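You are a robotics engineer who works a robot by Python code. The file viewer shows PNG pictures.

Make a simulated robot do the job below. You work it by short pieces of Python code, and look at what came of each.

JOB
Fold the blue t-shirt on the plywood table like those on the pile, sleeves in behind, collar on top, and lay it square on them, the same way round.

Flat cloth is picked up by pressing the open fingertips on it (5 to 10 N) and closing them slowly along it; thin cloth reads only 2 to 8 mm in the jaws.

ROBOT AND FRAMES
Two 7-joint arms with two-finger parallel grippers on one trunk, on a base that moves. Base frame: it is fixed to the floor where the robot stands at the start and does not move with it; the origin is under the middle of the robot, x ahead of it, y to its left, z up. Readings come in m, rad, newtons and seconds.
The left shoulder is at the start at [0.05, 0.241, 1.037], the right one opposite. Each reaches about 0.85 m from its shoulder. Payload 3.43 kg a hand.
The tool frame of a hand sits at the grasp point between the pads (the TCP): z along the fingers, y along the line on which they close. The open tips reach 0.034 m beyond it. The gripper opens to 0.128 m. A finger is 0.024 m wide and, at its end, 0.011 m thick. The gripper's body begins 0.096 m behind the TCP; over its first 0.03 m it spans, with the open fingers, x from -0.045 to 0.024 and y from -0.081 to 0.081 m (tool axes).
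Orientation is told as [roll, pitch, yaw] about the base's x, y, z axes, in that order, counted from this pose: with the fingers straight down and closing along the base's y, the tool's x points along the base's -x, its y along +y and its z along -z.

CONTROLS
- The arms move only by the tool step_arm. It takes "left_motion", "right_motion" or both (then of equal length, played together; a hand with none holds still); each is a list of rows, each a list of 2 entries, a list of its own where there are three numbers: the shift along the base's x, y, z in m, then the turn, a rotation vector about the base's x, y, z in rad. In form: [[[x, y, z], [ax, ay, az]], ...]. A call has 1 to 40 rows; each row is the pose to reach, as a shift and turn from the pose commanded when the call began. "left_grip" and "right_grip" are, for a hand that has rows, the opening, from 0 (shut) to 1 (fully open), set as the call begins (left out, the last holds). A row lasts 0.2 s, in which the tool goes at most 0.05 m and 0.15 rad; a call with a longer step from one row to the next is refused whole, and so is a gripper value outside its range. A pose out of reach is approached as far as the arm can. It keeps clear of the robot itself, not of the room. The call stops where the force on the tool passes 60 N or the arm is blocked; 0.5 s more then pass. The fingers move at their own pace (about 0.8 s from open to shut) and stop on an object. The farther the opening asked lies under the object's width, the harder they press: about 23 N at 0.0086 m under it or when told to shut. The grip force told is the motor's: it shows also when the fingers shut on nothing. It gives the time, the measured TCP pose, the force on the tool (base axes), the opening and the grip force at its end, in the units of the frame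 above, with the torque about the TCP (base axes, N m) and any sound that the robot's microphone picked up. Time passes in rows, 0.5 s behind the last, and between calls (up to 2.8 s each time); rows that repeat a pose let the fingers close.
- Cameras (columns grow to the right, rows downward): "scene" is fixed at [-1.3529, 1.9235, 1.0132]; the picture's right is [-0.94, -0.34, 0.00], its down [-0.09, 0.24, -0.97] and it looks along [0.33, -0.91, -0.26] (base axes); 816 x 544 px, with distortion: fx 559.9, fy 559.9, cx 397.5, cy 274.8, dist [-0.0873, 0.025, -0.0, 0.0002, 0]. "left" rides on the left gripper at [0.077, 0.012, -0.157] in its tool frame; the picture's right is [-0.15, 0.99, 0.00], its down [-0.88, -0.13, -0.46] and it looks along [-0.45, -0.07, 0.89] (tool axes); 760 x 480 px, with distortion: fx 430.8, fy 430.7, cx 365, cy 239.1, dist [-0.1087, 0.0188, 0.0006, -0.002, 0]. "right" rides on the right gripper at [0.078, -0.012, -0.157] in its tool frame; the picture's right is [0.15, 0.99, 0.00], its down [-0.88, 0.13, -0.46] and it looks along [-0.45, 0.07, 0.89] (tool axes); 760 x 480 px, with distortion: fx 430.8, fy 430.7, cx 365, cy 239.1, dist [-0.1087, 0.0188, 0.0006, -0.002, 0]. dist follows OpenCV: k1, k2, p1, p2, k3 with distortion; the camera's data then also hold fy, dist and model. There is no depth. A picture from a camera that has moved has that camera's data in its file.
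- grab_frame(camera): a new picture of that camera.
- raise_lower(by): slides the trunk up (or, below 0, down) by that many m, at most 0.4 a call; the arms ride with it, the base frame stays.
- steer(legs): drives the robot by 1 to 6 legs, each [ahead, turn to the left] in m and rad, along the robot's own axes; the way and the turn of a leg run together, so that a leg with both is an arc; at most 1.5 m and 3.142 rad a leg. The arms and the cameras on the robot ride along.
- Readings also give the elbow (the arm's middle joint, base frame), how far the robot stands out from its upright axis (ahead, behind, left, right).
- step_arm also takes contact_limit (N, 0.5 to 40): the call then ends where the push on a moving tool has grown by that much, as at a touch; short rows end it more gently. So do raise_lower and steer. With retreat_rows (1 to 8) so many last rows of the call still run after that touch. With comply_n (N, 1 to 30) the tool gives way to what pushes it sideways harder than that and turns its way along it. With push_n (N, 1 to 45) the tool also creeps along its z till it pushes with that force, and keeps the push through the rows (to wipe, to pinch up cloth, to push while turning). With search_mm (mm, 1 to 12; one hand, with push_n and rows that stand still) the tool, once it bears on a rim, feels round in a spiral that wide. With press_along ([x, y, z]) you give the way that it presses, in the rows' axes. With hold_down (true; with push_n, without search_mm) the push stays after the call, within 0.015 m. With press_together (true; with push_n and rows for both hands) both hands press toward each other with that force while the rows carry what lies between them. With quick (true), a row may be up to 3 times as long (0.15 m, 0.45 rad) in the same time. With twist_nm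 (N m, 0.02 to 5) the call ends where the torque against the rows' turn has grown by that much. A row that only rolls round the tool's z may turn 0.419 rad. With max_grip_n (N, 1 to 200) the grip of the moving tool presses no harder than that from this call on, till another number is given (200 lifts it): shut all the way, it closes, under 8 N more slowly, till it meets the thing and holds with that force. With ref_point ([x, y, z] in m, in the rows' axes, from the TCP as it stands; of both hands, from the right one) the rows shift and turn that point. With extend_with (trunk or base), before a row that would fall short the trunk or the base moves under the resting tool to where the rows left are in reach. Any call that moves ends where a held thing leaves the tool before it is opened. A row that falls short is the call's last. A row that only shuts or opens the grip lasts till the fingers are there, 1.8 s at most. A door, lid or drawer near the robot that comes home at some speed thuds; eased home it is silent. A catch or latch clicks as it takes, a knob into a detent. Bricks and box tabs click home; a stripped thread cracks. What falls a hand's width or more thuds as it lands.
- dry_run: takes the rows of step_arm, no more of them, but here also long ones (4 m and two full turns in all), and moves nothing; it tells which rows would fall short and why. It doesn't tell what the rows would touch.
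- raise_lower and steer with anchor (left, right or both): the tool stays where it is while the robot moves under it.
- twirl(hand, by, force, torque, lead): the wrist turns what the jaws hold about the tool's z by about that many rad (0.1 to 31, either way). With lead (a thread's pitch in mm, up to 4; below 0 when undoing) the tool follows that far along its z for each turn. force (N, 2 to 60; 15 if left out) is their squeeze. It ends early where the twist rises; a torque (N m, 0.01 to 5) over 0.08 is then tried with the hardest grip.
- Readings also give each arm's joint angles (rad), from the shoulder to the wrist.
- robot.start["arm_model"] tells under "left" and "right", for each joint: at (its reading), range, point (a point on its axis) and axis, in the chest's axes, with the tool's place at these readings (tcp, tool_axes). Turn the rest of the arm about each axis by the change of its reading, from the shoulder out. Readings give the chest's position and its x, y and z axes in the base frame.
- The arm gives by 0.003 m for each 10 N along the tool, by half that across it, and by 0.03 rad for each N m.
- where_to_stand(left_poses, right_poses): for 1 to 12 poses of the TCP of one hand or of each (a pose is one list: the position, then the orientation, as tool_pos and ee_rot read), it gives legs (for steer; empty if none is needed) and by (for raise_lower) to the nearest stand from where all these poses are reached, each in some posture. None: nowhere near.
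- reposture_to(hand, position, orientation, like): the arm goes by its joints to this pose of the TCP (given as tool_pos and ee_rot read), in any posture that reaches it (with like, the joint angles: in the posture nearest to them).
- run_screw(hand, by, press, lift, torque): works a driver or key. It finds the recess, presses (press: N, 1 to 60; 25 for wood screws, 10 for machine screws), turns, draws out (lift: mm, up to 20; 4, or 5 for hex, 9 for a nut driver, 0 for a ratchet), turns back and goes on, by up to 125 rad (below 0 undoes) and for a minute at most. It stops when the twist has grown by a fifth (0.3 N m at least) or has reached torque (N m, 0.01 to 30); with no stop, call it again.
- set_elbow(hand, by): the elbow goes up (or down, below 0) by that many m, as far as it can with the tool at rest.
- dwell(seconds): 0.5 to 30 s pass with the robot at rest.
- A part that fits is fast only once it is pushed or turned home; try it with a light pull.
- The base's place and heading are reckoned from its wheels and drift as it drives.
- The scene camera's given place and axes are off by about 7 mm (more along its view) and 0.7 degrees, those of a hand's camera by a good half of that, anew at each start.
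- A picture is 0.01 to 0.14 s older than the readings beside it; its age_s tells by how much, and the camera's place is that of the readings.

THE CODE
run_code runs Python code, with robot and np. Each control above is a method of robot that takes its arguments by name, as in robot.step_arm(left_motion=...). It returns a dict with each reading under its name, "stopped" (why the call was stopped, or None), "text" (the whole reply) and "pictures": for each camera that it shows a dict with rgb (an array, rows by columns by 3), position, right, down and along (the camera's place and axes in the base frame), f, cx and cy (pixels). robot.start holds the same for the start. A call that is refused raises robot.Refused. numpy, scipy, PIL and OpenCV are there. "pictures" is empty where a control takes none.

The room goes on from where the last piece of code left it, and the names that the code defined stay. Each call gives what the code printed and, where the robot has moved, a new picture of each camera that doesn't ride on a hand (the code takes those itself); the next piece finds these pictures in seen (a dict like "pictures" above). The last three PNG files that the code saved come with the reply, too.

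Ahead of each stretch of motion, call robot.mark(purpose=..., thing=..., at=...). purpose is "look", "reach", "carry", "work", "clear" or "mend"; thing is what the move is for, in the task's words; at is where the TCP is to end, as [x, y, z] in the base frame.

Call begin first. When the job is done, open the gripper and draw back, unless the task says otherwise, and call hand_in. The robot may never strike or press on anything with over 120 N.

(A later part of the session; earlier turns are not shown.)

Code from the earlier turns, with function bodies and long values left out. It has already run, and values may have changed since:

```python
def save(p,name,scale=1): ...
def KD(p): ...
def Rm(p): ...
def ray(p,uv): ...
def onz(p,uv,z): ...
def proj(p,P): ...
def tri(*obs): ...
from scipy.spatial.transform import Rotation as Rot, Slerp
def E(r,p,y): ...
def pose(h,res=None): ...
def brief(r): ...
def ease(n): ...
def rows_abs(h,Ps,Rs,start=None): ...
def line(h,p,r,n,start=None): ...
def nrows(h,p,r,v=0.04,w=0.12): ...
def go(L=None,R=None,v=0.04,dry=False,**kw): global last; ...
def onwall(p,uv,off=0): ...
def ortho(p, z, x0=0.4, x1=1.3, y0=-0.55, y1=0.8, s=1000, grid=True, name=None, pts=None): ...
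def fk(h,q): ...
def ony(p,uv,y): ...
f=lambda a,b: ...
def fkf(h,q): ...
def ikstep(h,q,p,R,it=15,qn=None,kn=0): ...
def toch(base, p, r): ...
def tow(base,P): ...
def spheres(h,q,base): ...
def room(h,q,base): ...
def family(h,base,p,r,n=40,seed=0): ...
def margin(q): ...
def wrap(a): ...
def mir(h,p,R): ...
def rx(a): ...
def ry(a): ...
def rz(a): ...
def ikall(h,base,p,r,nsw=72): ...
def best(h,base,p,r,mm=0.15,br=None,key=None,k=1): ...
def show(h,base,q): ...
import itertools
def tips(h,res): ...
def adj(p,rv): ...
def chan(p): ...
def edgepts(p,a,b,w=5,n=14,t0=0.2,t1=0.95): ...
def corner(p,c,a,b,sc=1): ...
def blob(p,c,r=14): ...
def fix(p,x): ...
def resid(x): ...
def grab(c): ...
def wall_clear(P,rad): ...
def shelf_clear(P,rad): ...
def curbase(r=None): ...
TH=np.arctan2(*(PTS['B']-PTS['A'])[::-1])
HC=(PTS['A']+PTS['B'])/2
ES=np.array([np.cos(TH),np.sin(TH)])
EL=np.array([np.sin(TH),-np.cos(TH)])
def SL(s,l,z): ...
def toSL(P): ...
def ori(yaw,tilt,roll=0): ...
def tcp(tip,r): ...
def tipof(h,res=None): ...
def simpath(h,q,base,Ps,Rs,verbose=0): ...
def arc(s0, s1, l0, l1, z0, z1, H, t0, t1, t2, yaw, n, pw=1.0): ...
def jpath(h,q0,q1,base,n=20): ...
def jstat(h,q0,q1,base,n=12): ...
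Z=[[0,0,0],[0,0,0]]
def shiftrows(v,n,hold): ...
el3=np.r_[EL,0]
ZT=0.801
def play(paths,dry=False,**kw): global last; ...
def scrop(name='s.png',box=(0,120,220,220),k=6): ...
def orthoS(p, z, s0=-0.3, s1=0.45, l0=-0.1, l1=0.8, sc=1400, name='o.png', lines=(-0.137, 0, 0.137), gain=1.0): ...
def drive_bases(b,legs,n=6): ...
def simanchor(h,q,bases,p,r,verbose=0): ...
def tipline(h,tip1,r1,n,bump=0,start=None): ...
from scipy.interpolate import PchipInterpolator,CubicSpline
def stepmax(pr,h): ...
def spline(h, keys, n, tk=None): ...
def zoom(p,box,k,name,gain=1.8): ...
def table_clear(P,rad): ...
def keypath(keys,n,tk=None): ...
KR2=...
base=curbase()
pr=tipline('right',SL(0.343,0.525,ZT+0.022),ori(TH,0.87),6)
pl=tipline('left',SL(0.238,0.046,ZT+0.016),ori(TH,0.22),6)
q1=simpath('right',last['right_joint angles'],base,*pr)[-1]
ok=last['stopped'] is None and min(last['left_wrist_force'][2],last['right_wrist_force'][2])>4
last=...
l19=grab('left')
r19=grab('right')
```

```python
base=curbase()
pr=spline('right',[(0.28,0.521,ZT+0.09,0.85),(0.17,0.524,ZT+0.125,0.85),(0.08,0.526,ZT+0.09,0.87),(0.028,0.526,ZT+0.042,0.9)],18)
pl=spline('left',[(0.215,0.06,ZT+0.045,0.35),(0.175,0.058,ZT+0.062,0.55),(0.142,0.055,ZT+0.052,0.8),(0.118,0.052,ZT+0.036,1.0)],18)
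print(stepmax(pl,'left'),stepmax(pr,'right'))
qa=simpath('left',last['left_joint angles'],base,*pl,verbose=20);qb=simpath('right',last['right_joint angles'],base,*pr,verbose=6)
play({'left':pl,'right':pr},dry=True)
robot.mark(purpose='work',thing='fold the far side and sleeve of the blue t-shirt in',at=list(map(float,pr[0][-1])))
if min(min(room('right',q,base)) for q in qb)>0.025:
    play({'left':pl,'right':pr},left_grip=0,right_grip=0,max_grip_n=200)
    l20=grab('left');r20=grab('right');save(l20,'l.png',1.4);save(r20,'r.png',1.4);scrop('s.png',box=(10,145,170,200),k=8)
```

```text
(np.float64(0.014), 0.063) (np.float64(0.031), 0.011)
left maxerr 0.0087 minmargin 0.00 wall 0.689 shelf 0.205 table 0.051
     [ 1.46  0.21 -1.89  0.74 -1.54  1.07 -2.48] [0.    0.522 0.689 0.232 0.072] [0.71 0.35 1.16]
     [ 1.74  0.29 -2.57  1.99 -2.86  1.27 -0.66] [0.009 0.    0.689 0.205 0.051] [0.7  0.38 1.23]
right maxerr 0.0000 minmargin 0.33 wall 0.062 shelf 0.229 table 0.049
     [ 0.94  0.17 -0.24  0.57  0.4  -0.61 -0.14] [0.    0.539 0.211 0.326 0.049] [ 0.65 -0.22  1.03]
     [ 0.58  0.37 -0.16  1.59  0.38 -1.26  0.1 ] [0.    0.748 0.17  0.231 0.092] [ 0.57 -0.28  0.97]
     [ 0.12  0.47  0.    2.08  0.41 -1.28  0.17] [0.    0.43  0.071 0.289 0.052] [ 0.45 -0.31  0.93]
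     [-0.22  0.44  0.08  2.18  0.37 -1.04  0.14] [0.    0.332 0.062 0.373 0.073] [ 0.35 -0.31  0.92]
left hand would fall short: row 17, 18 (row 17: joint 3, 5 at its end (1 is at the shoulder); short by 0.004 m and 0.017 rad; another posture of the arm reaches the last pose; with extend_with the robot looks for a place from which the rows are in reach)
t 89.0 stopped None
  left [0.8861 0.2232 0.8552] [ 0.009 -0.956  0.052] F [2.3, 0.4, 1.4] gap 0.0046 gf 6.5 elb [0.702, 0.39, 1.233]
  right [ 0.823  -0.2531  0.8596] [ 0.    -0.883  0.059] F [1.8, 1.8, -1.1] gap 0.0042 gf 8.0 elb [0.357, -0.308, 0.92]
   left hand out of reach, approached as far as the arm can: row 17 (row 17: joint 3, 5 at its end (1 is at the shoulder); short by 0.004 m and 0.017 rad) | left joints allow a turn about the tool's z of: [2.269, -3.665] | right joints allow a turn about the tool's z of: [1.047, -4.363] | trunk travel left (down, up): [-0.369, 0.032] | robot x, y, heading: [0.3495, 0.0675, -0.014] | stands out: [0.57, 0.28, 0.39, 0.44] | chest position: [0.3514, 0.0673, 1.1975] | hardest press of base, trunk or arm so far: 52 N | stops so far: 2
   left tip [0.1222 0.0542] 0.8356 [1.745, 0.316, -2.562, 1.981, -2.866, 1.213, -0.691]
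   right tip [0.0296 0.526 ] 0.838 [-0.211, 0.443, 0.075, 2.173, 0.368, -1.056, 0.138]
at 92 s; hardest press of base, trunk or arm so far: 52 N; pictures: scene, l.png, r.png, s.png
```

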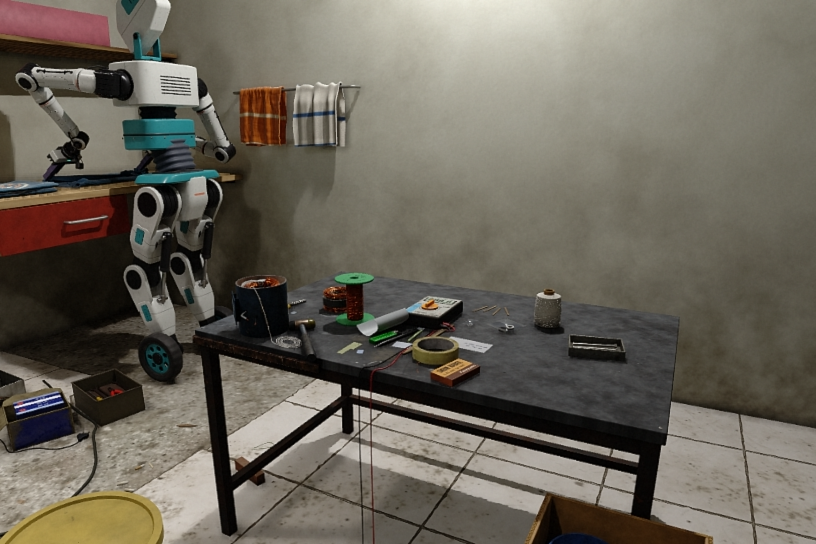

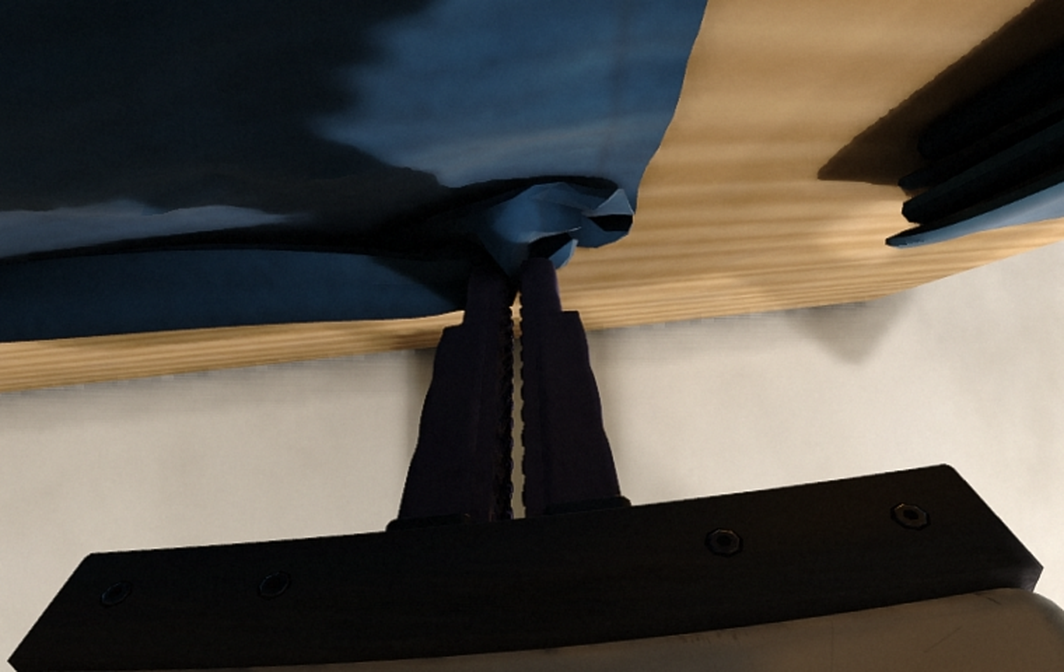

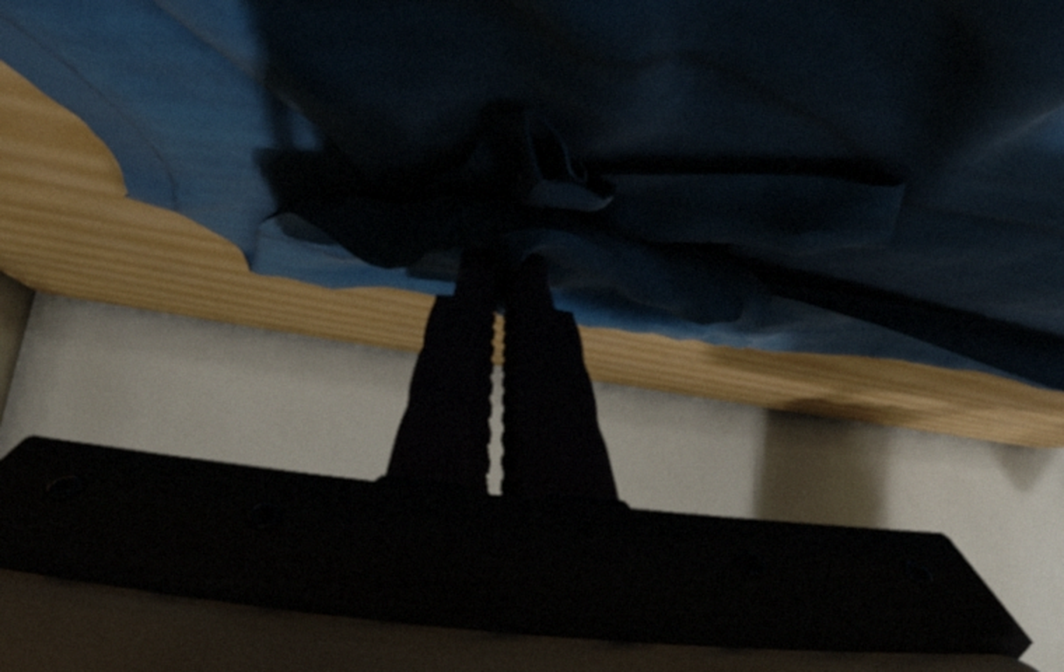

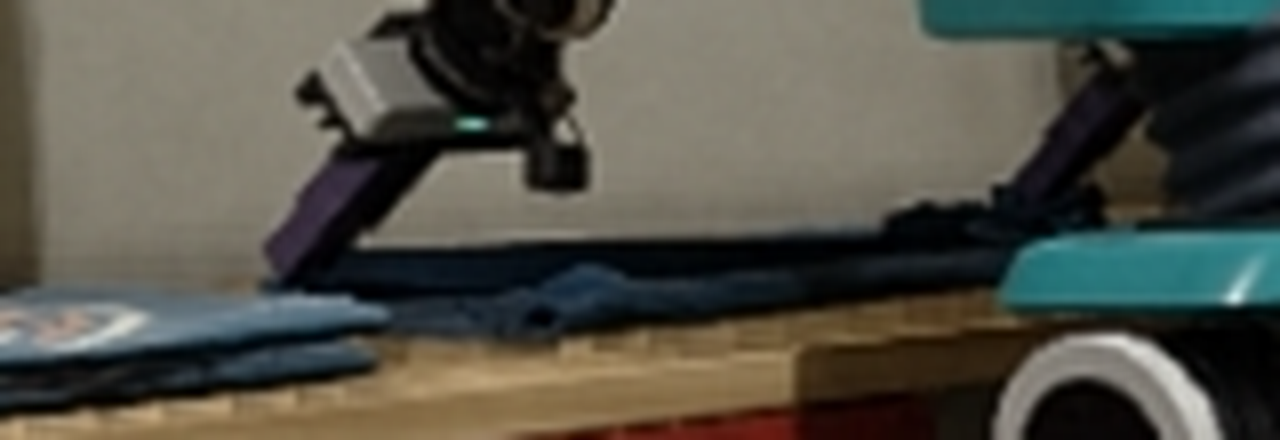

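```python
for z in(0.003,0.008,0.014): print(z,toSL(onz(r20,np.array([[127,197],[250,272],[330,287],[640,331],[800,353],[900,364]])/1.4,ZT+z)).round(3).tolist())
print(toSL(onz(l20,np.array([[700,20],[655,155],[637,200]])/1.4,ZT+0.002)))
zoom(l20,(250,60,550,260),4.5,'l.png',1.8);zoom(r20,(60,60,700,300),2.2,'r.png',2.2)
```

```text
0.003 [[0.084, 0.69], [0.18, 0.666], [0.191, 0.621], [0.2, 0.427], [0.202, 0.315], [0.195, 0.243]]
0.008 [[0.071, 0.682], [0.162, 0.659], [0.172, 0.616], [0.181, 0.433], [0.183, 0.326], [0.176, 0.258]]
0.014 [[0.056, 0.672], [0.141, 0.651], [0.15, 0.611], [0.158, 0.439], [0.16, 0.34], [0.154, 0.276]]
[[0.0321 0.0053]
 [0.0988 0.0049]
 [0.1387 0.0057]]
at 92 s; hardest press of base, trunk or arm so far: 52 N; pictures: l.png, r.png
```

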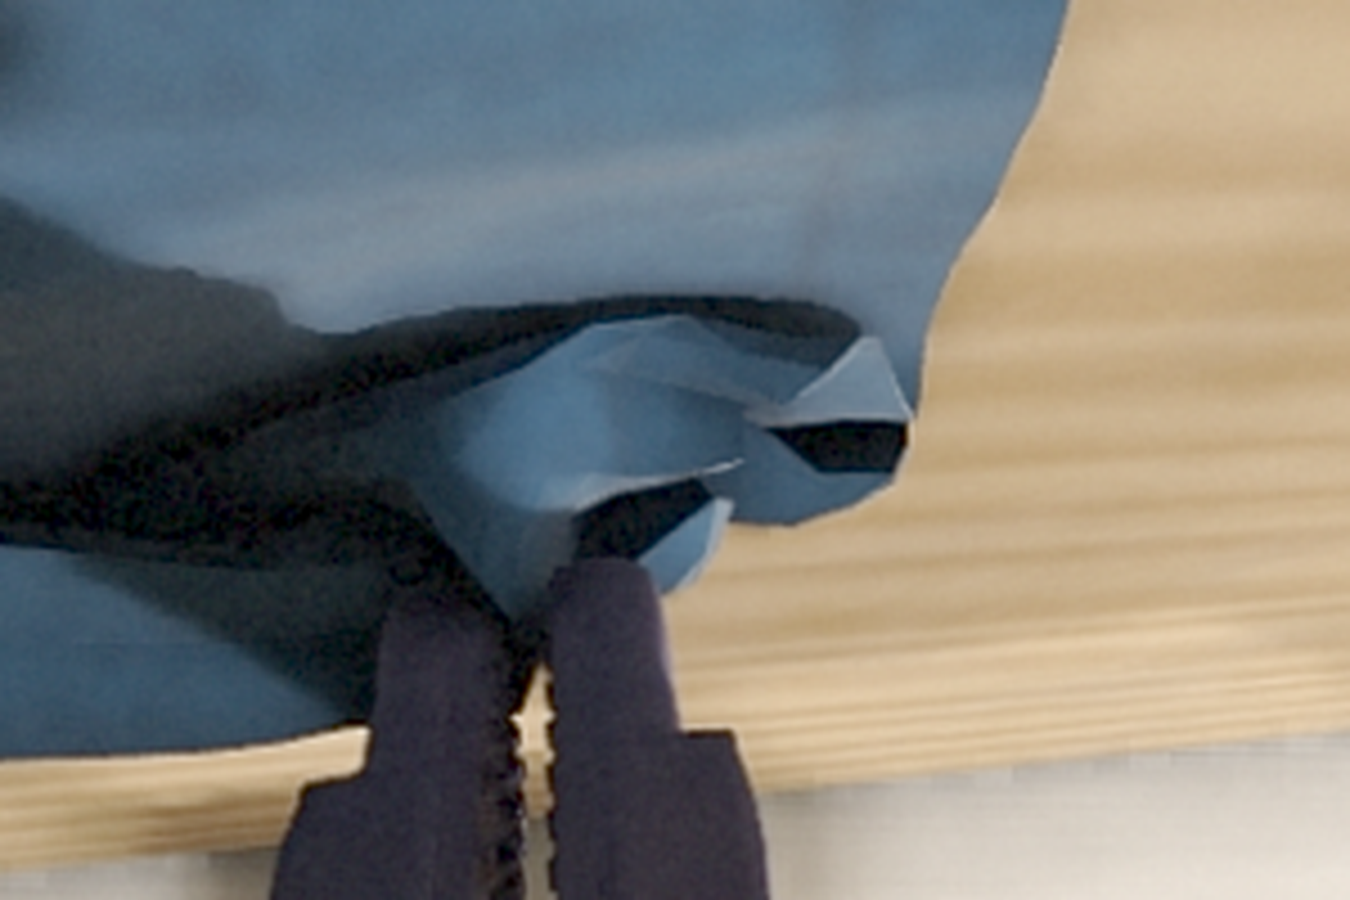

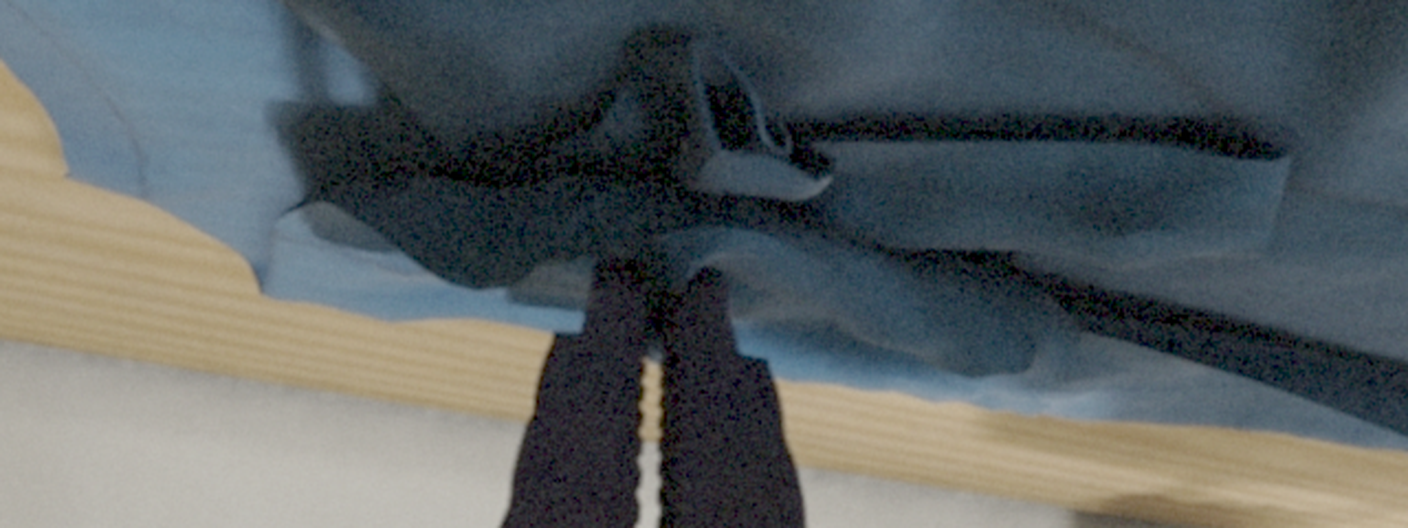

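```python
for yaw,t in itertools.product((TH-0.3,TH,TH+0.25),(0.75,0.85,0.95)):
    print(round(yaw,2),t,end=' ');q=simpath('left',last['left_joint angles'],base,*tipline('left',SL(0.092,0.052,ZT+0.032),ori(yaw,t),6))[-1];print('      ',q.round(2))
```

```text
-0.24 0.75 left maxerr 0.0068 minmargin 0.00 wall 0.689 shelf 0.206 table 0.061
       [ 1.77  0.67 -2.43  2.06 -2.84  0.83 -1.23]
-0.24 0.85 left maxerr 0.0389 minmargin 0.00 wall 0.689 shelf 0.205 table 0.060
       [ 0.46  0.89 -0.92  2.08 -2.86  1.06 -2.21]
-0.24 0.95 left maxerr 0.0529 minmargin 0.00 wall 0.689 shelf 0.205 table 0.058
       [ 1.86  0.44 -2.57  2.08 -2.86  0.98 -0.95]
0.06 0.75 left maxerr 0.0000 minmargin 0.01 wall 0.689 shelf 0.200 table 0.059
       [ 1.86  0.35 -2.55  2.04 -2.64  1.03 -0.82]
0.06 0.85 left maxerr 0.0000 minmargin 0.01 wall 0.689 shelf 0.204 table 0.057
       [ 1.8   0.34 -2.55  2.06 -2.77  1.16 -0.73]
0.06 0.95 left maxerr 0.0039 minmargin 0.00 wall 0.683 shelf 0.206 table 0.055
       [ 1.74  0.31 -2.57  2.06 -2.86  1.29 -0.66]
0.31 0.75 left maxerr 0.0000 minmargin 0.02 wall 0.668 shelf 0.196 table 0.059
       [ 1.79  0.28 -2.42  1.95 -2.41  1.21 -0.76]
0.31 0.85 left maxerr 0.0000 minmargin 0.02 wall 0.654 shelf 0.200 table 0.057
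       [ 1.73  0.25 -2.43  1.97 -2.52  1.33 -0.68]
0.31 0.95 left maxerr 0.0000 minmargin 0.02 wall 0.641 shelf 0.206 table 0.053
       [ 1.67  0.22 -2.44  1.96 -2.62  1.45 -0.62]
at 92 s; hardest press of base, trunk or arm so far: 52 N; pictures: none, as the robot has not moved
```

```python
pl=tipline('left',SL(0.094,0.052,ZT+0.032),ori(TH+0.15,0.88),4);pr=tipline('right',SL(0.021,0.526,ZT+0.036),ori(TH,0.88),4)
simpath('left',last['left_joint angles'],base,*pl);simpath('right',last['right_joint angles'],base,*pr)
play({'left':pl,'right':pr})
pl=spline('left',[(0.093,0.052,ZT+0.033,0.87,TH+0.15),(0.082,0.052,ZT+0.06,0.75,TH+0.12),(0.11,0.05,ZT+0.10,0.45,TH+0.05),(0.15,0.05,ZT+0.11,0.1)],12)
pr=spline('right',[(0.02,0.526,ZT+0.037,0.88),(0.015,0.526,ZT+0.065,0.82),(0.06,0.52,ZT+0.11,0.65),(0.13,0.51,ZT+0.13,0.38)],12)
print(stepmax(pl,'left'),stepmax(pr,'right'))
qa=simpath('left',last['left_joint angles'],base,*pl,verbose=20);qb=simpath('right',last['right_joint angles'],base,*pr,verbose=3)
play({'left':pl,'right':pr},dry=True)
```

```text
left maxerr 0.0000 minmargin 0.02 wall 0.667 shelf 0.202 table 0.057
right maxerr 0.0000 minmargin 0.33 wall 0.061 shelf 0.373 table 0.069
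t 93.3 stopped None
  left [0.8594 0.2197 0.8546] [ 0.002 -0.876  0.206] F [2.6, 0.0, 0.4] gap 0.0046 gf 6.0 elb [0.7, 0.402, 1.21]
  right [ 0.8148 -0.2539  0.8591] [ 0.    -0.881  0.059] F [1.9, 0.0, -0.4] gap 0.0042 gf 7.7 elb [0.349, -0.308, 0.922]
   left joints allow a turn about the tool's z of: [2.269, -4.014] | right joints allow a turn about the tool's z of: [1.047, -4.363] | trunk travel left (down, up): [-0.369, 0.032] | robot x, y, heading: [0.3495, 0.0675, -0.016] | stands out: [0.54, 0.28, 0.41, 0.44] | chest position: [0.3514, 0.0675, 1.1974] | hardest press of base, trunk or arm so far: 52 N | stops so far: 2
   left tip [0.0934 0.0523] 0.8328 [1.663, 0.365, -2.379, 2.014, -2.691, 1.353, -0.791]
   right tip [0.0213 0.5264] 0.8375 [-0.243, 0.443, 0.089, 2.194, 0.372, -1.051, 0.136]
(np.float64(0.024), 0.158) (np.float64(0.036), 0.116)
left maxerr 0.0000 minmargin 0.17 wall 0.667 shelf 0.143 table 0.064
     [ 1.66  0.36 -2.38  2.01 -2.69  1.35 -0.79] [0.    0.168 0.667 0.222 0.064] [0.7  0.4  1.21]
     [ 1.86  0.38 -2.16  1.25 -1.22  1.16 -2.33] [0.    0.406 0.689 0.143 0.177] [0.69 0.4  1.27]
right maxerr 0.0000 minmargin 0.15 wall 0.049 shelf 0.150 table 0.060
     [-0.24  0.44  0.09  2.19  0.37 -1.05  0.13] [0.    0.328 0.062 0.377 0.069] [ 0.35 -0.31  0.92]
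     [-0.23  0.45  0.09  2.21  0.38 -1.09  0.14] [0.    0.299 0.059 0.369 0.076] [ 0.35 -0.31  0.92]
     [-0.07  0.51  0.08  2.26  0.45 -1.36  0.2 ] [0.    0.257 0.049 0.313 0.063] [ 0.4  -0.33  0.93]
     [ 0.52  0.5  -0.16  1.91  0.54 -1.77  0.25] [0.    0.239 0.124 0.189 0.097] [ 0.55 -0.32  0.97]
     [ 0.79  0.42 -0.27  1.59  0.54 -1.86  0.21] [0.    0.146 0.18  0.15  0.137] [ 0.61 -0.3   1.01]
every row is in reach
at 94 s; hardest press of base, trunk or arm so far: 52 N; pictures: scene
```

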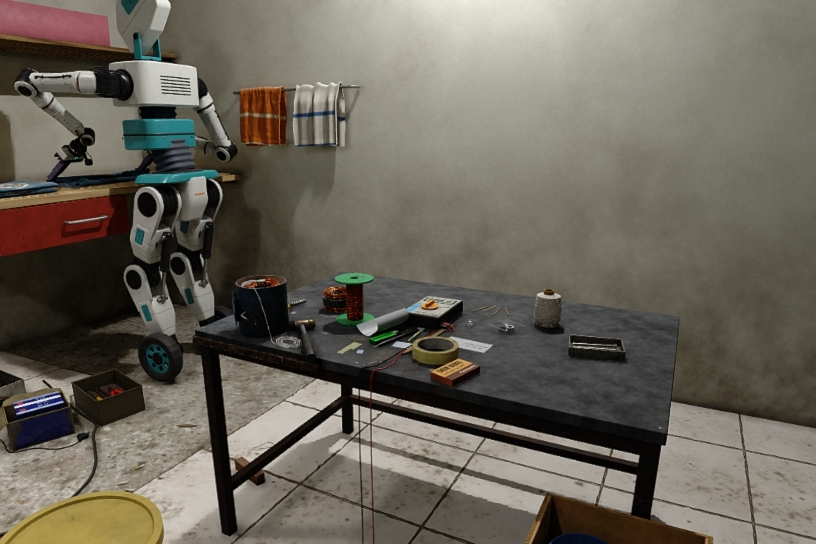

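```python
pl=spline('left',[(0.093,0.052,ZT+0.033,0.87,TH+0.15),(0.082,0.052,ZT+0.06,0.75,TH+0.12),(0.11,0.05,ZT+0.10,0.45,TH+0.05),(0.15,0.05,ZT+0.11,0.1)],14)
pr=spline('right',[(0.02,0.526,ZT+0.037,0.88),(0.015,0.526,ZT+0.065,0.82),(0.06,0.52,ZT+0.11,0.65),(0.12,0.51,ZT+0.13,0.38)],14)
robot.mark(purpose='clear',thing='far side of the blue t-shirt',at=list(map(float,pl[0][-1])))
play({'left':pl,'right':pr},left_grip=0.3,right_grip=0.3,max_grip_n=200)
l21=grab('left');r21=grab('right');scrop('s.png',box=(10,145,170,200),k=8)
orthoS(l21,ZT+0.006,s0=-0.05,s1=0.3,l0=-0.15,l1=0.45,sc=2200,gain=1.6,name='o1.png')
orthoS(r21,ZT+0.006,s0=-0.05,s1=0.3,l0=0.1,l1=0.8,sc=1900,gain=1.6,name='o2.png')
```

```text
t 97.0 stopped None
  left [0.9379 0.2309 0.9446] [ 0.002 -0.101  0.063] F [0.8, 0.6, -0.9] gap 0.0386 gf 0.0 elb [0.69, 0.417, 1.25]
  right [ 0.9253 -0.2302  0.9625] [-0.005 -0.379  0.058] F [0.1, 0.5, 1.3] gap 0.0382 gf 0.2 elb [0.606, -0.301, 1.004]
   left joints allow a turn about the tool's z of: [0.698, -5.411] | right joints allow a turn about the tool's z of: [3.316, -3.491] | trunk travel left (down, up): [-0.369, 0.032] | robot x, y, heading: [0.3495, 0.0675, -0.016] | stands out: [0.62, 0.28, 0.43, 0.43] | chest position: [0.3511, 0.0675, 1.1968] | hardest press of base, trunk or arm so far: 52 N | stops so far: 2
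   left tip [0.15   0.0496] 0.9108 [1.784, 0.429, -2.002, 1.26, -1.353, 1.248, -2.293]
   right tip [0.1193 0.5094] 0.9309 [0.757, 0.429, -0.257, 1.646, 0.538, -1.892, 0.22]
at 97 s; hardest press of base, trunk or arm so far: 52 N; pictures: scene, s.png, o1.png, o2.png
```

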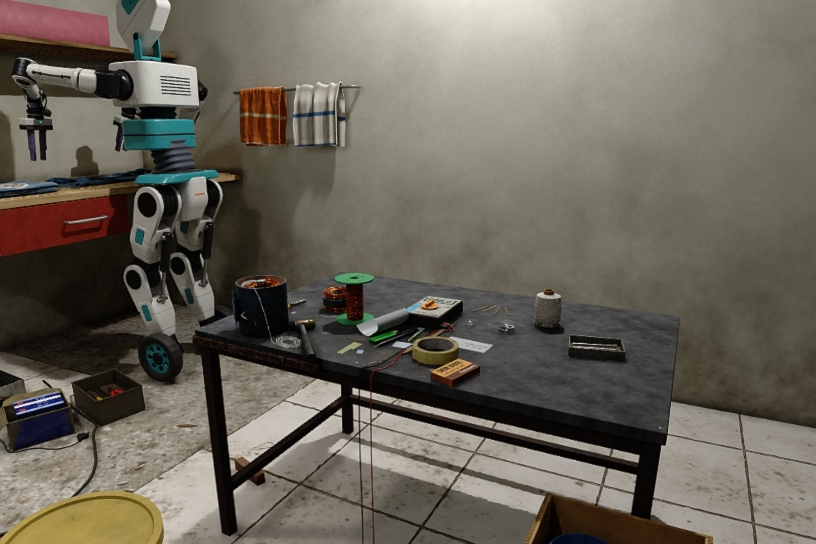

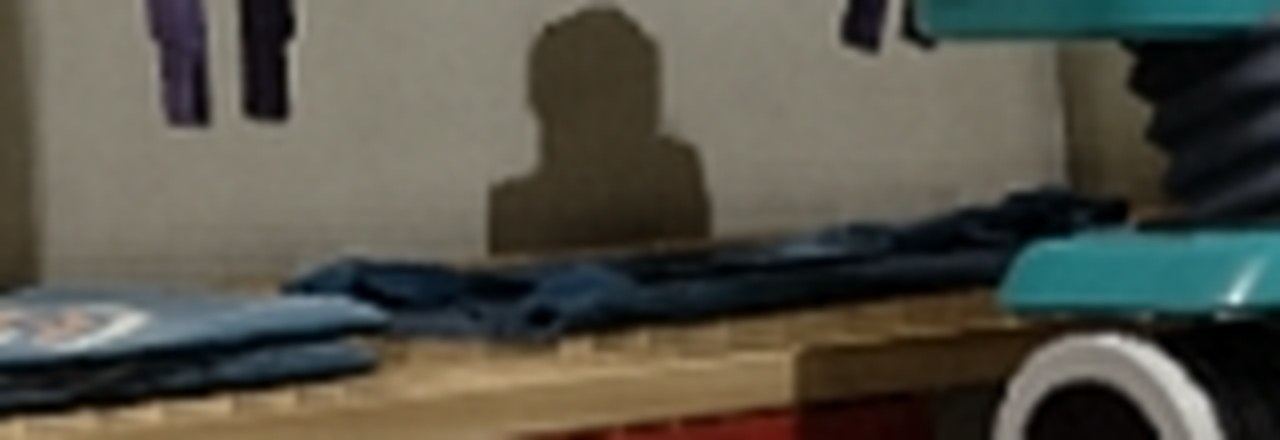

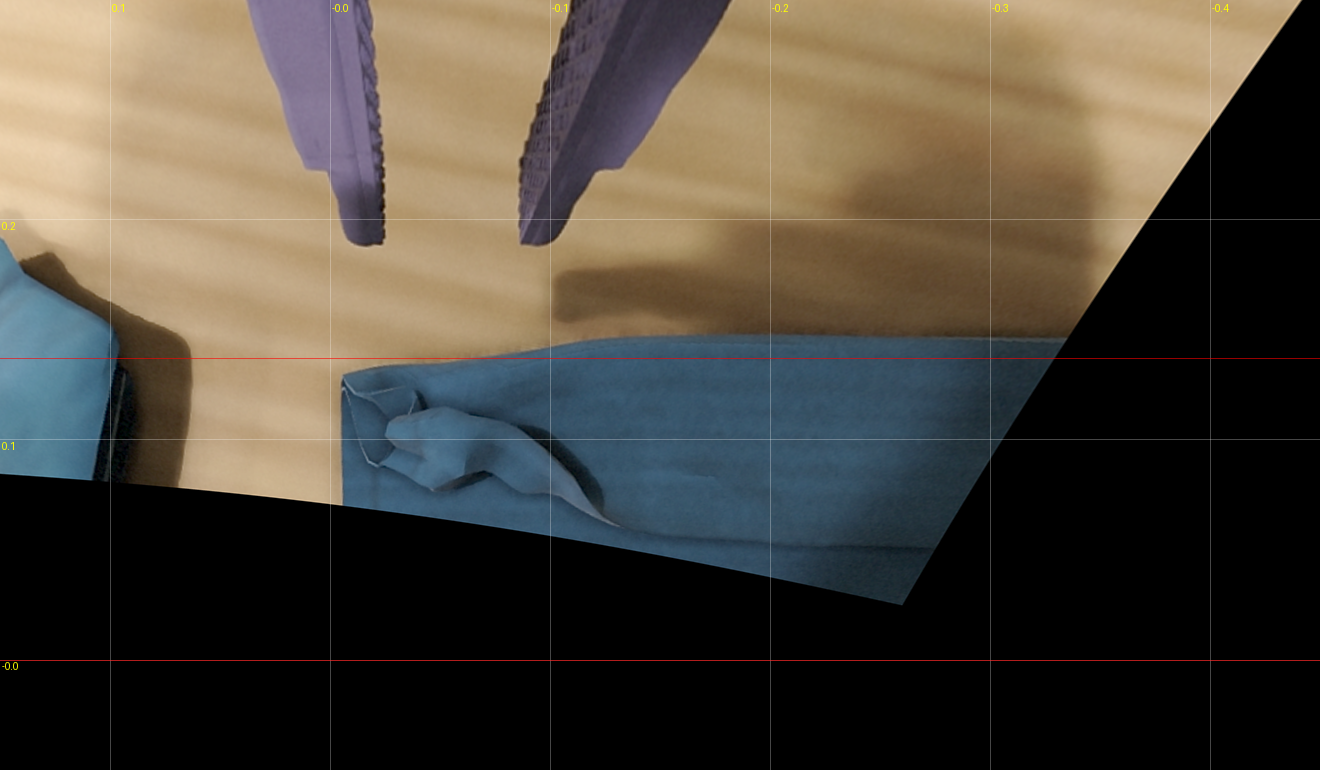

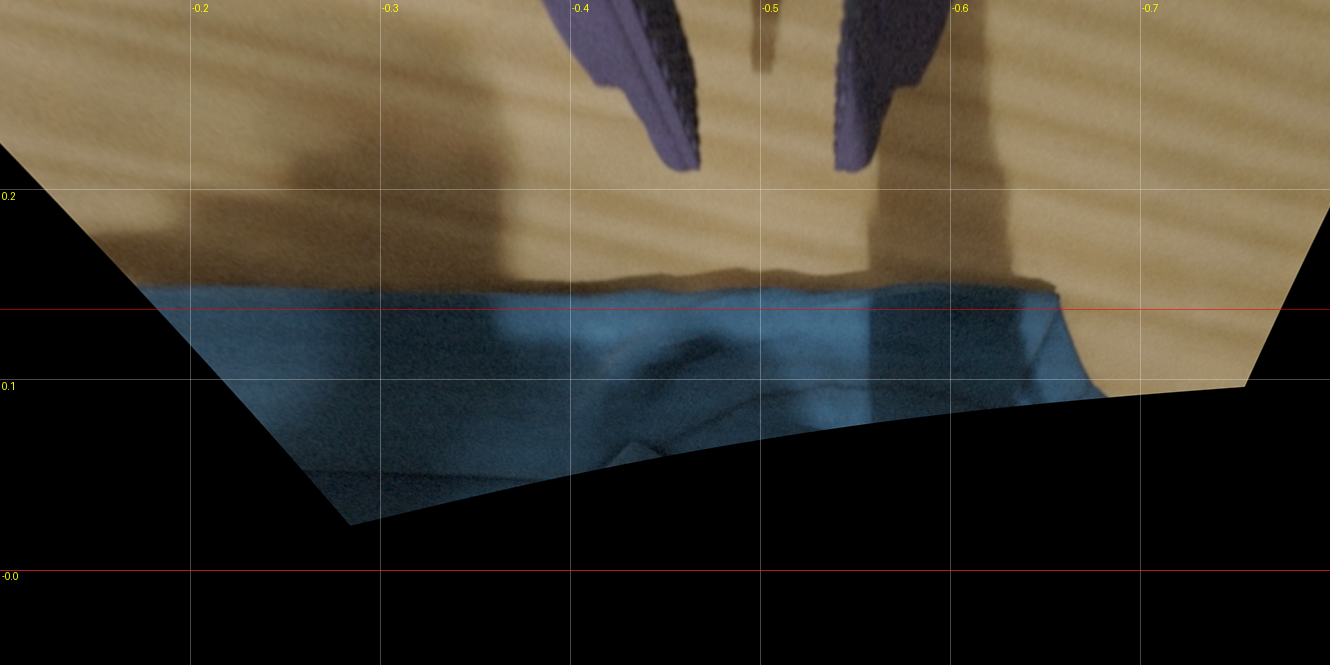

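```python
Y90=TH+np.pi/2
def ori2(yaw,tilt,side=0): # side>0: fingers lean toward +s
    return Rot.from_rotvec(np.r_[-ES[1],ES[0],0]*(-side))*ori(yaw,tilt)
def kpath(keys,n,tk=None,bc='clamped'):
    # keys: (s,l,h,tilt,yaw,side)
    K=np.array(keys,float);tt=np.linspace(0,1,len(K)) if tk is None else np.array(tk)
    c=CubicSpline(tt,K,bc_type=bc);Ps=[];Rs=[]
    for u in np.arange(1,n+1)/n:
        s,l,h,t,y,sd=c(u);r=ori2(y,t,sd);Ps.append(tcp(SL(s,l,ZT+h),r));Rs.append(r)
    return Ps,Rs
def kpose(k): r=ori2(k[4],k[3],k[5]);return tcp(SL(k[0],k[1],ZT+k[2]),r),r
def armgap(ql,qr,b):
    A,ra=spheres('left',ql,b);B,rb=spheres('right',qr,b)
    D=np.linalg.norm(A[:,None]-B[None],axis=2)-ra[:,None]-rb[None];i=np.unravel_index(D.argmin(),D.shape);return round(D.min(),3),tuple(map(int,i))
base=curbase()
for name,kl in(('cam up',(-0.088,0.622,0.012,-0.88,Y90+0.25,0)),('cam up straight',(-0.088,0.622,0.012,-0.95,Y90+0.1,0)),('cam down',(-0.088,0.622,0.012,0.88,Y90-np.pi+0.25,0))):
    print(name)
    F=[q for q in ikall('left',base,*kpose(kl),nsw=18) if margin(q)>0.1 and q[5]>0 and q[1]<1.5]
    for q in F: show('left',base,q)
kr=(0.108,0.625,0.008,0,Y90,0)
print('right')
for q in [q for q in ikall('right',base,*kpose(kr),nsw=18) if margin(q)>0.05 and q[5]<0 and q[1]<1.5]: show('right',base,q)
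```

```text
cam up
cam up straight
cam down
right
    [ 1.62 -0.02  2.26  0.82 -2.11 -1.12 -2.3 ] m 0.31 [0.152 0.16  0.075] elb [ 0.708 -0.188  1.199]
    [ 1.5  -0.09  1.93  0.82 -1.77 -1.26 -2.36] m 0.31 [0.152 0.188 0.075] elb [ 0.706 -0.17   1.168]
    [ 1.37 -0.12  1.6   0.82 -1.45 -1.4  -2.36] m 0.28 [0.152 0.22  0.075] elb [ 0.701 -0.163  1.133]
    [ 1.23 -0.1   1.26  0.82 -1.14 -1.53 -2.33] m 0.30 [0.152 0.245 0.075] elb [ 0.692 -0.168  1.099]
    [ 1.11 -0.04  0.93  0.82 -0.82 -1.65 -2.25] m 0.36 [0.152 0.253 0.075] elb [ 0.68  -0.184  1.069]
    [ 1.01  0.06  0.61  0.82 -0.48 -1.74 -2.13] m 0.27 [0.152 0.253 0.075] elb [ 0.667 -0.21   1.047]
    [ 0.95  0.19  0.3   0.82 -0.14 -1.78 -2.  ] m 0.23 [0.152 0.253 0.075] elb [ 0.655 -0.242  1.036]
    [ 0.93  0.32 -0.02  0.82  0.21 -1.77 -1.85] m 0.23 [0.152 0.253 0.075] elb [ 0.644 -0.276  1.038]
    [ 0.96  0.46 -0.35  0.82  0.55 -1.72 -1.72] m 0.29 [0.152 0.253 0.075] elb [ 0.636 -0.309  1.051]
    [ 1.04  0.57 -0.71  0.82  0.88 -1.63 -1.61] m 0.38 [0.152 0.253 0.075] elb [ 0.633 -0.336  1.074]
    [ 1.17  0.66 -1.11  0.82  1.2  -1.51 -1.54] m 0.50 [0.136 0.243 0.075] elb [ 0.634 -0.354  1.105]
    [ 1.34  0.69 -1.54  0.82  1.52 -1.37 -1.51] m 0.64 [0.13  0.228 0.075] elb [ 0.639 -0.361  1.14 ]
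    [ 1.52  0.67 -1.97  0.82  1.84 -1.23 -1.53] m 0.60 [0.136 0.201 0.075] elb [ 0.649 -0.356  1.175]
    [ 1.65  0.59 -2.37  0.82  2.19 -1.1  -1.59] m 0.19 [0.152 0.172 0.075] elb [ 0.66  -0.339  1.205]
at 97 s; hardest press of base, trunk or arm so far: 52 N; pictures: none, as the robot has not moved
```

```python
pl=spline('left',[(0.16,0.054,ZT+0.05,0.05),(0.145,0.055,ZT+0.019,0.0),(0.118,0.055,ZT+0.017,0.0),(0.09,0.055,ZT+0.021,0.0),(0.062,0.054,ZT+0.017,0.0),(0.035,0.053,ZT+0.013,0.0),(0.025,0.065,ZT+0.05,0.0),(0.06,0.11,ZT+0.12,0.0)],24)
print(stepmax(pl,'left'),min(p[2] for p in pl[0])-0.034-ZT);simpath('left',last['left_joint angles'],base,*pl)
robot.mark(purpose='work',thing='brush the far hem corner of the blue t-shirt flat',at=list(map(float,pl[0][-1])))
play({'left':pl},left_grip=0.14)
l22=grab('left');scrop('s.png',box=(10,145,170,200),k=8)
orthoS(l22,ZT+0.006,s0=-0.1,s1=0.25,l0=-0.15,l1=0.45,sc=2200,gain=1.6,name='o1.png')
```

```text
(np.float64(0.037), 0.024) 0.012379313494236044
left maxerr 0.0000 minmargin 0.45 wall 0.667 shelf 0.147 table 0.079
t 102.3 stopped None
  left [0.8555 0.1655 0.9552] [-0.002  0.004  0.056] F [-0.4, 2.2, -1.4] gap 0.0175 gf 0.1 elb [0.691, 0.406, 1.266]
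  right [ 0.9254 -0.2303  0.9623] [-0.005 -0.382  0.058] F [-0.1, -0.9, -0.6] gap 0.0382 gf 0.0 elb [0.605, -0.301, 1.003]
   left joints allow a turn about the tool's z of: [0.873, -5.236] | trunk travel left (down, up): [-0.369, 0.032] | robot x, y, heading: [0.3495, 0.0675, -0.014] | stands out: [0.6, 0.28, 0.41, 0.43] | chest position: [0.3513, 0.0676, 1.1976] | hardest press of base, trunk or arm so far: 52 N | stops so far: 2
   left tip [0.0603 0.1102] 0.9212 [1.831, 0.393, -1.967, 1.499, -1.299, 1.304, -2.053]
at 102 s; hardest press of base, trunk or arm so far: 52 N; pictures: scene, s.png, o1.png
```

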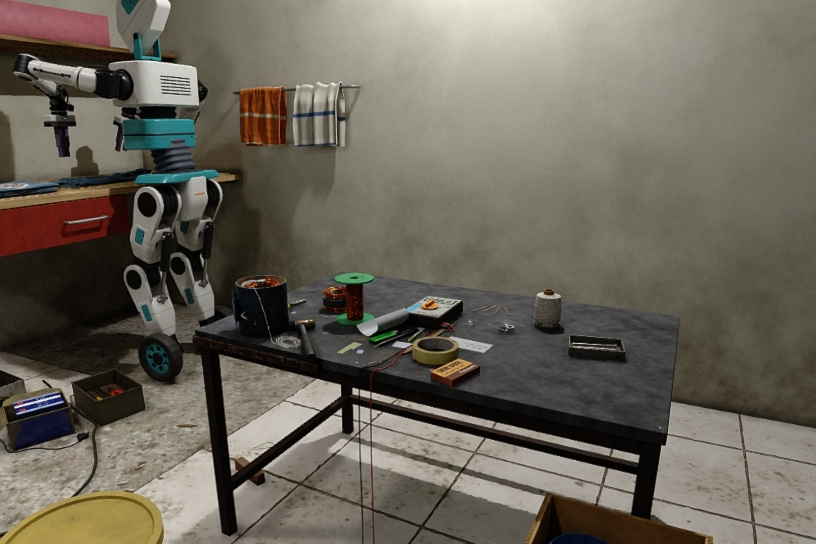

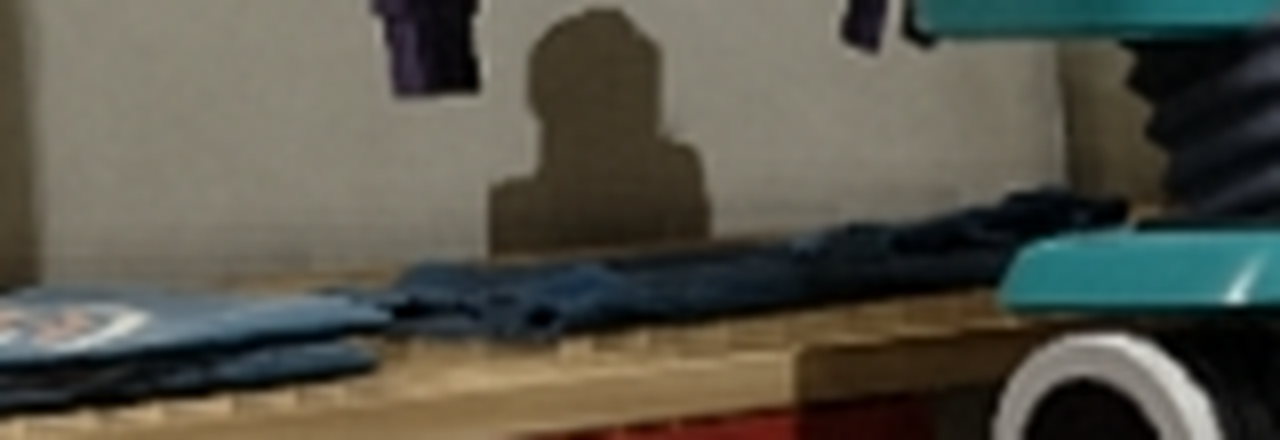

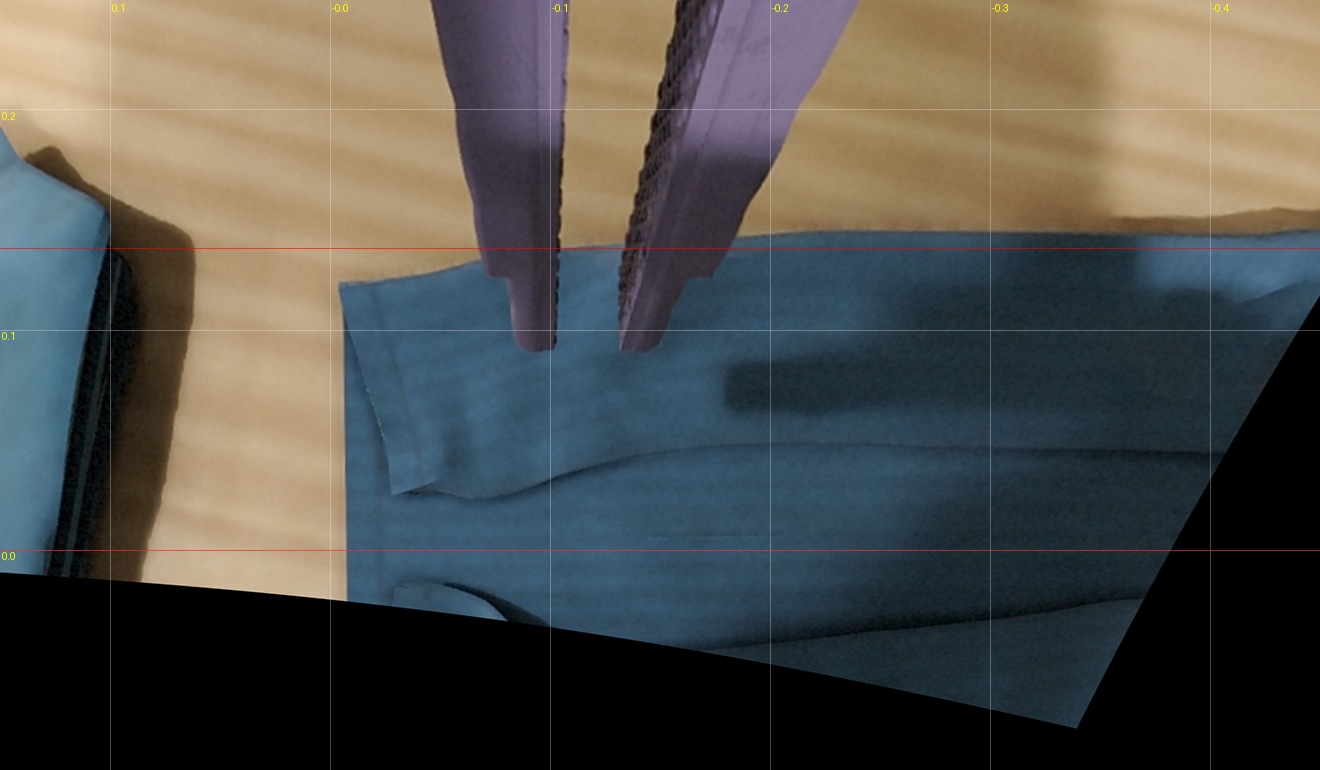

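```python
def setframe(th,hc):
    global TH,HC,ES,EL,el3,Y90
    TH=th;HC=np.array(hc,float);ES=np.array([np.cos(TH),np.sin(TH)]);EL=np.array([np.sin(TH),-np.cos(TH)]);el3=np.r_[EL,0];Y90=TH+np.pi/2
F1=(TH,HC.copy());F2=(-0.125,np.array([0.684,0.295]))
def legclear(b):
    # thigh against the drawer, hips against the table edge (chest about 1.2)
    Rb=rz(b[2])[:2,:2];o=np.array(b[:2]);d=9
    for y in(0.09,0.15,0.22,-0.09,-0.15,-0.22):
        P=o+Rb@[0.15 if abs(y)<0.2 else 0.13,y];d=min(d,np.hypot(max(0,0.488+0.135*P[1]-P[0]-(0.036 if P[1]>0.28 else 0)),max(0,0.165-P[1])))
        P=o+Rb@[0.095,y];d=min(d,0.487+0.126*P[1]-P[0])
    return round(d,3)
setframe(*F2)
def feas(h,b,k,br,mm=0.15,wc=0.04):
    F=[q for q in ikall(h,b,*kpose(k),nsw=18) if margin(q)>mm and q[5]*br>0 and q[1]<1.5 and q[3]>0.6 and q[2]<0.8]
    return [q for q in F if min(room(h,q,b))>wc]
print('start')
for bx,hd in itertools.product((0.16,0.2,0.24),(-0.45,-0.6,-0.75)):
    b=(bx,0.075,hd,1.197);s=''
    for t in(-0.2,-0.35,-0.5,-0.65): s+=' L%.2f:%d'%(t,len(feas('left',b,(0.108,0.625,0.01,t,Y90,0),1)))
    for t in(0.3,0.15,0,-0.2): s+=' R%.2f:%d'%(t,len(feas('right',b,(-0.088,0.615,0.01,t,Y90,0),-1)))
    print(b,legclear(b),s)
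print('end')
for bx,hd in itertools.product((0.16,0.2,0.24),(0.0,0.2,0.4)):
    b=(bx,0.075,hd,1.197);s=''
    for t in(-0.6,-0.9,-1.1,-1.25): s+=' L%.2f:%d'%(t,len(feas('left',b,(0.108,0.11,0.05,t,Y90,0),1,wc=0.02)))
    for t in(0,-0.3,-0.5,-0.7): s+=' R%.2f:%d'%(t,len(feas('right',b,(-0.088,0.11,0.05,t,Y90,0),-1,wc=0.02)))
    print(b,legclear(b),s)
setframe(*F1)
```

```text
start
(0.16, 0.075, -0.45, 1.197) 0.144  L-0.20:0 L-0.35:0 L-0.50:0 L-0.65:0 R0.30:0 R0.15:0 R0.00:0 R-0.20:0
(0.16, 0.075, -0.6, 1.197) 0.121  L-0.20:0 L-0.35:0 L-0.50:0 L-0.65:0 R0.30:0 R0.15:0 R0.00:0 R-0.20:0
(0.16, 0.075, -0.75, 1.197) 0.104  L-0.20:0 L-0.35:0 L-0.50:7 L-0.65:7 R0.30:1 R0.15:1 R0.00:0 R-0.20:0
(0.2, 0.075, -0.45, 1.197) 0.104  L-0.20:0 L-0.35:0 L-0.50:0 L-0.65:0 R0.30:0 R0.15:0 R0.00:0 R-0.20:0
(0.2, 0.075, -0.6, 1.197) 0.081  L-0.20:0 L-0.35:0 L-0.50:0 L-0.65:7 R0.30:0 R0.15:0 R0.00:0 R-0.20:0
(0.2, 0.075, -0.75, 1.197) 0.065  L-0.20:0 L-0.35:6 L-0.50:7 L-0.65:6 R0.30:0 R0.15:0 R0.00:0 R-0.20:0
(0.24, 0.075, -0.45, 1.197) 0.064  L-0.20:0 L-0.35:0 L-0.50:0 L-0.65:5 R0.30:0 R0.15:0 R0.00:0 R-0.20:0
(0.24, 0.075, -0.6, 1.197) 0.041  L-0.20:0 L-0.35:0 L-0.50:6 L-0.65:7 R0.30:0 R0.15:0 R0.00:0 R-0.20:0
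(0.24, 0.075, -0.75, 1.197) 0.029  L-0.20:6 L-0.35:6 L-0.50:7 L-0.65:7 R0.30:0 R0.15:0 R0.00:0 R-0.20:0
end
(0.16, 0.075, 0.0, 1.197) 0.2  L-0.60:0 L-0.90:0 L-1.10:0 L-1.25:0 R0.00:4 R-0.30:0 R-0.50:0 R-0.70:0
(0.16, 0.075, 0.2, 1.197) 0.175  L-0.60:0 L-0.90:0 L-1.10:0 L-1.25:0 R0.00:5 R-0.30:2 R-0.50:0 R-0.70:0
(0.16, 0.075, 0.4, 1.197) 0.142  L-0.60:0 L-0.90:0 L-1.10:0 L-1.25:0 R0.00:4 R-0.30:4 R-0.50:2 R-0.70:0
(0.2, 0.075, 0.0, 1.197) 0.16  L-0.60:6 L-0.90:7 L-1.10:0 L-1.25:0 R0.00:4 R-0.30:0 R-0.50:0 R-0.70:0
(0.2, 0.075, 0.2, 1.197) 0.135  L-0.60:0 L-0.90:0 L-1.10:0 L-1.25:0 R0.00:5 R-0.30:2 R-0.50:0 R-0.70:0
(0.2, 0.075, 0.4, 1.197) 0.102  L-0.60:0 L-0.90:0 L-1.10:0 L-1.25:0 R0.00:4 R-0.30:4 R-0.50:2 R-0.70:0
(0.24, 0.075, 0.0, 1.197) 0.12  L-0.60:6 L-0.90:6 L-1.10:7 L-1.25:7 R0.00:3 R-0.30:0 R-0.50:0 R-0.70:0
(0.24, 0.075, 0.2, 1.197) 0.095  L-0.60:7 L-0.90:9 L-1.10:0 L-1.25:0 R0.00:5 R-0.30:2 R-0.50:0 R-0.70:0
(0.24, 0.075, 0.4, 1.197) 0.062  L-0.60:0 L-0.90:0 L-1.10:0 L-1.25:0 R0.00:5 R-0.30:4 R-0.50:2 R-0.70:0
at 102 s; hardest press of base, trunk or arm so far: 52 N; pictures: none, as the robot has not moved
```

```python
setframe(*F2)
for b in((0.21,0.075,-0.72,1.197),(0.21,0.10,-0.75,1.197)):
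  for k in((-0.088,0.615,0.01,0,Y90,0),(-0.088,0.615,0.01,0,Y90-np.pi,0),(-0.088,0.615,0.01,0.25,Y90-np.pi,0)):
    print(b,np.round(k,2),kpose(k)[0])
    for q in ikall('right',b,*kpose(k),nsw=36):
        if q[5]<0 and q[1]<0.9 and -1<q[2]<0.8 and q[0]<1: show('right',b,q)
setframe(*F1)
```

```text
(0.21, 0.075, -0.72, 1.197) [-0.09  0.62  0.01  0.    1.45  0.  ] [ 0.52   -0.3042  0.845 ]
    [ 0.72  0.1  -0.67  1.49  0.54 -1.99 -1.44] m 0.02 [0.057 0.384 0.077] elb [ 0.239 -0.296  0.975]
    [ 0.8   0.19 -0.81  1.49  0.71 -1.92 -1.33] m 0.09 [0.029 0.384 0.077] elb [ 0.233 -0.323  0.993]
    [ 0.89  0.26 -0.96  1.49  0.86 -1.83 -1.24] m 0.17 [0.004 0.384 0.077] elb [ 0.23  -0.348  1.015]
(0.21, 0.075, -0.72, 1.197) [-0.09  0.62  0.01  0.   -1.7   0.  ] [ 0.52   -0.3042  0.845 ]
    [ 0.72  0.1  -0.67  1.49  0.54 -1.99  1.7 ] m 0.02 [0.057 0.384 0.077] elb [ 0.239 -0.296  0.975]
    [ 0.8   0.19 -0.81  1.49  0.71 -1.92  1.81] m 0.09 [0.029 0.384 0.077] elb [ 0.233 -0.323  0.993]
    [ 0.89  0.26 -0.96  1.49  0.86 -1.83  1.9 ] m 0.17 [0.004 0.384 0.077] elb [ 0.23  -0.348  1.015]
(0.21, 0.075, -0.72, 1.197) [-0.09  0.62  0.01  0.25 -1.7   0.  ] [ 0.5211 -0.2959  0.8439]
    [ 0.83  0.14 -1.    1.53  0.54 -1.97  1.93] m 0.04 [0.038 0.391 0.074] elb [ 0.248 -0.316  0.997]
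(0.21, 0.1, -0.75, 1.197) [-0.09  0.62  0.01  0.    1.45  0.  ] [ 0.52   -0.3042  0.845 ]
    [ 0.7  -0.   -0.52  1.4   0.36 -2.01 -1.62] m 0.00 [0.093 0.384 0.077] elb [ 0.246 -0.248  0.971]
    [ 0.76  0.09 -0.66  1.4   0.54 -1.96 -1.51] m 0.05 [0.077 0.384 0.077] elb [ 0.237 -0.276  0.984]
    [ 0.84  0.17 -0.8   1.4   0.7  -1.89 -1.41] m 0.12 [0.051 0.384 0.077] elb [ 0.23  -0.301  1.001]
    [ 0.92  0.24 -0.96  1.4   0.86 -1.81 -1.33] m 0.20 [0.028 0.384 0.077] elb [ 0.226 -0.324  1.023]
(0.21, 0.1, -0.75, 1.197) [-0.09  0.62  0.01  0.   -1.7   0.  ] [ 0.52   -0.3042  0.845 ]
    [ 0.7  -0.   -0.52  1.4   0.36 -2.01  1.52] m 0.00 [0.106 0.384 0.077] elb [ 0.246 -0.248  0.971]
    [ 0.76  0.09 -0.66  1.4   0.54 -1.96  1.63] m 0.05 [0.077 0.384 0.077] elb [ 0.237 -0.276  0.984]
    [ 0.84  0.17 -0.8   1.4   0.7  -1.89  1.73] m 0.12 [0.051 0.384 0.077] elb [ 0.23  -0.301  1.001]
    [ 0.92  0.24 -0.96  1.4   0.86 -1.81  1.81] m 0.20 [0.028 0.384 0.077] elb [ 0.226 -0.324  1.023]
(0.21, 0.1, -0.75, 1.197) [-0.09  0.62  0.01  0.25 -1.7   0.  ] [ 0.5211 -0.2959  0.8439]
    [ 0.52 -0.31 -0.34  1.46 -0.36 -1.98  1.23] m 0.02 [0.157 0.391 0.074] elb [ 0.269 -0.146  0.951]
    [ 0.77  0.07 -0.84  1.46  0.37 -1.98  1.75] m 0.03 [0.085 0.391 0.074] elb [ 0.243 -0.269  0.983]
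    [ 0.86  0.14 -0.98  1.46  0.54 -1.93  1.86] m 0.08 [0.059 0.391 0.074] elb [ 0.241 -0.295  1.004]
at 102 s; hardest press of base, trunk or arm so far: 52 N; pictures: none, as the robot has not moved
```

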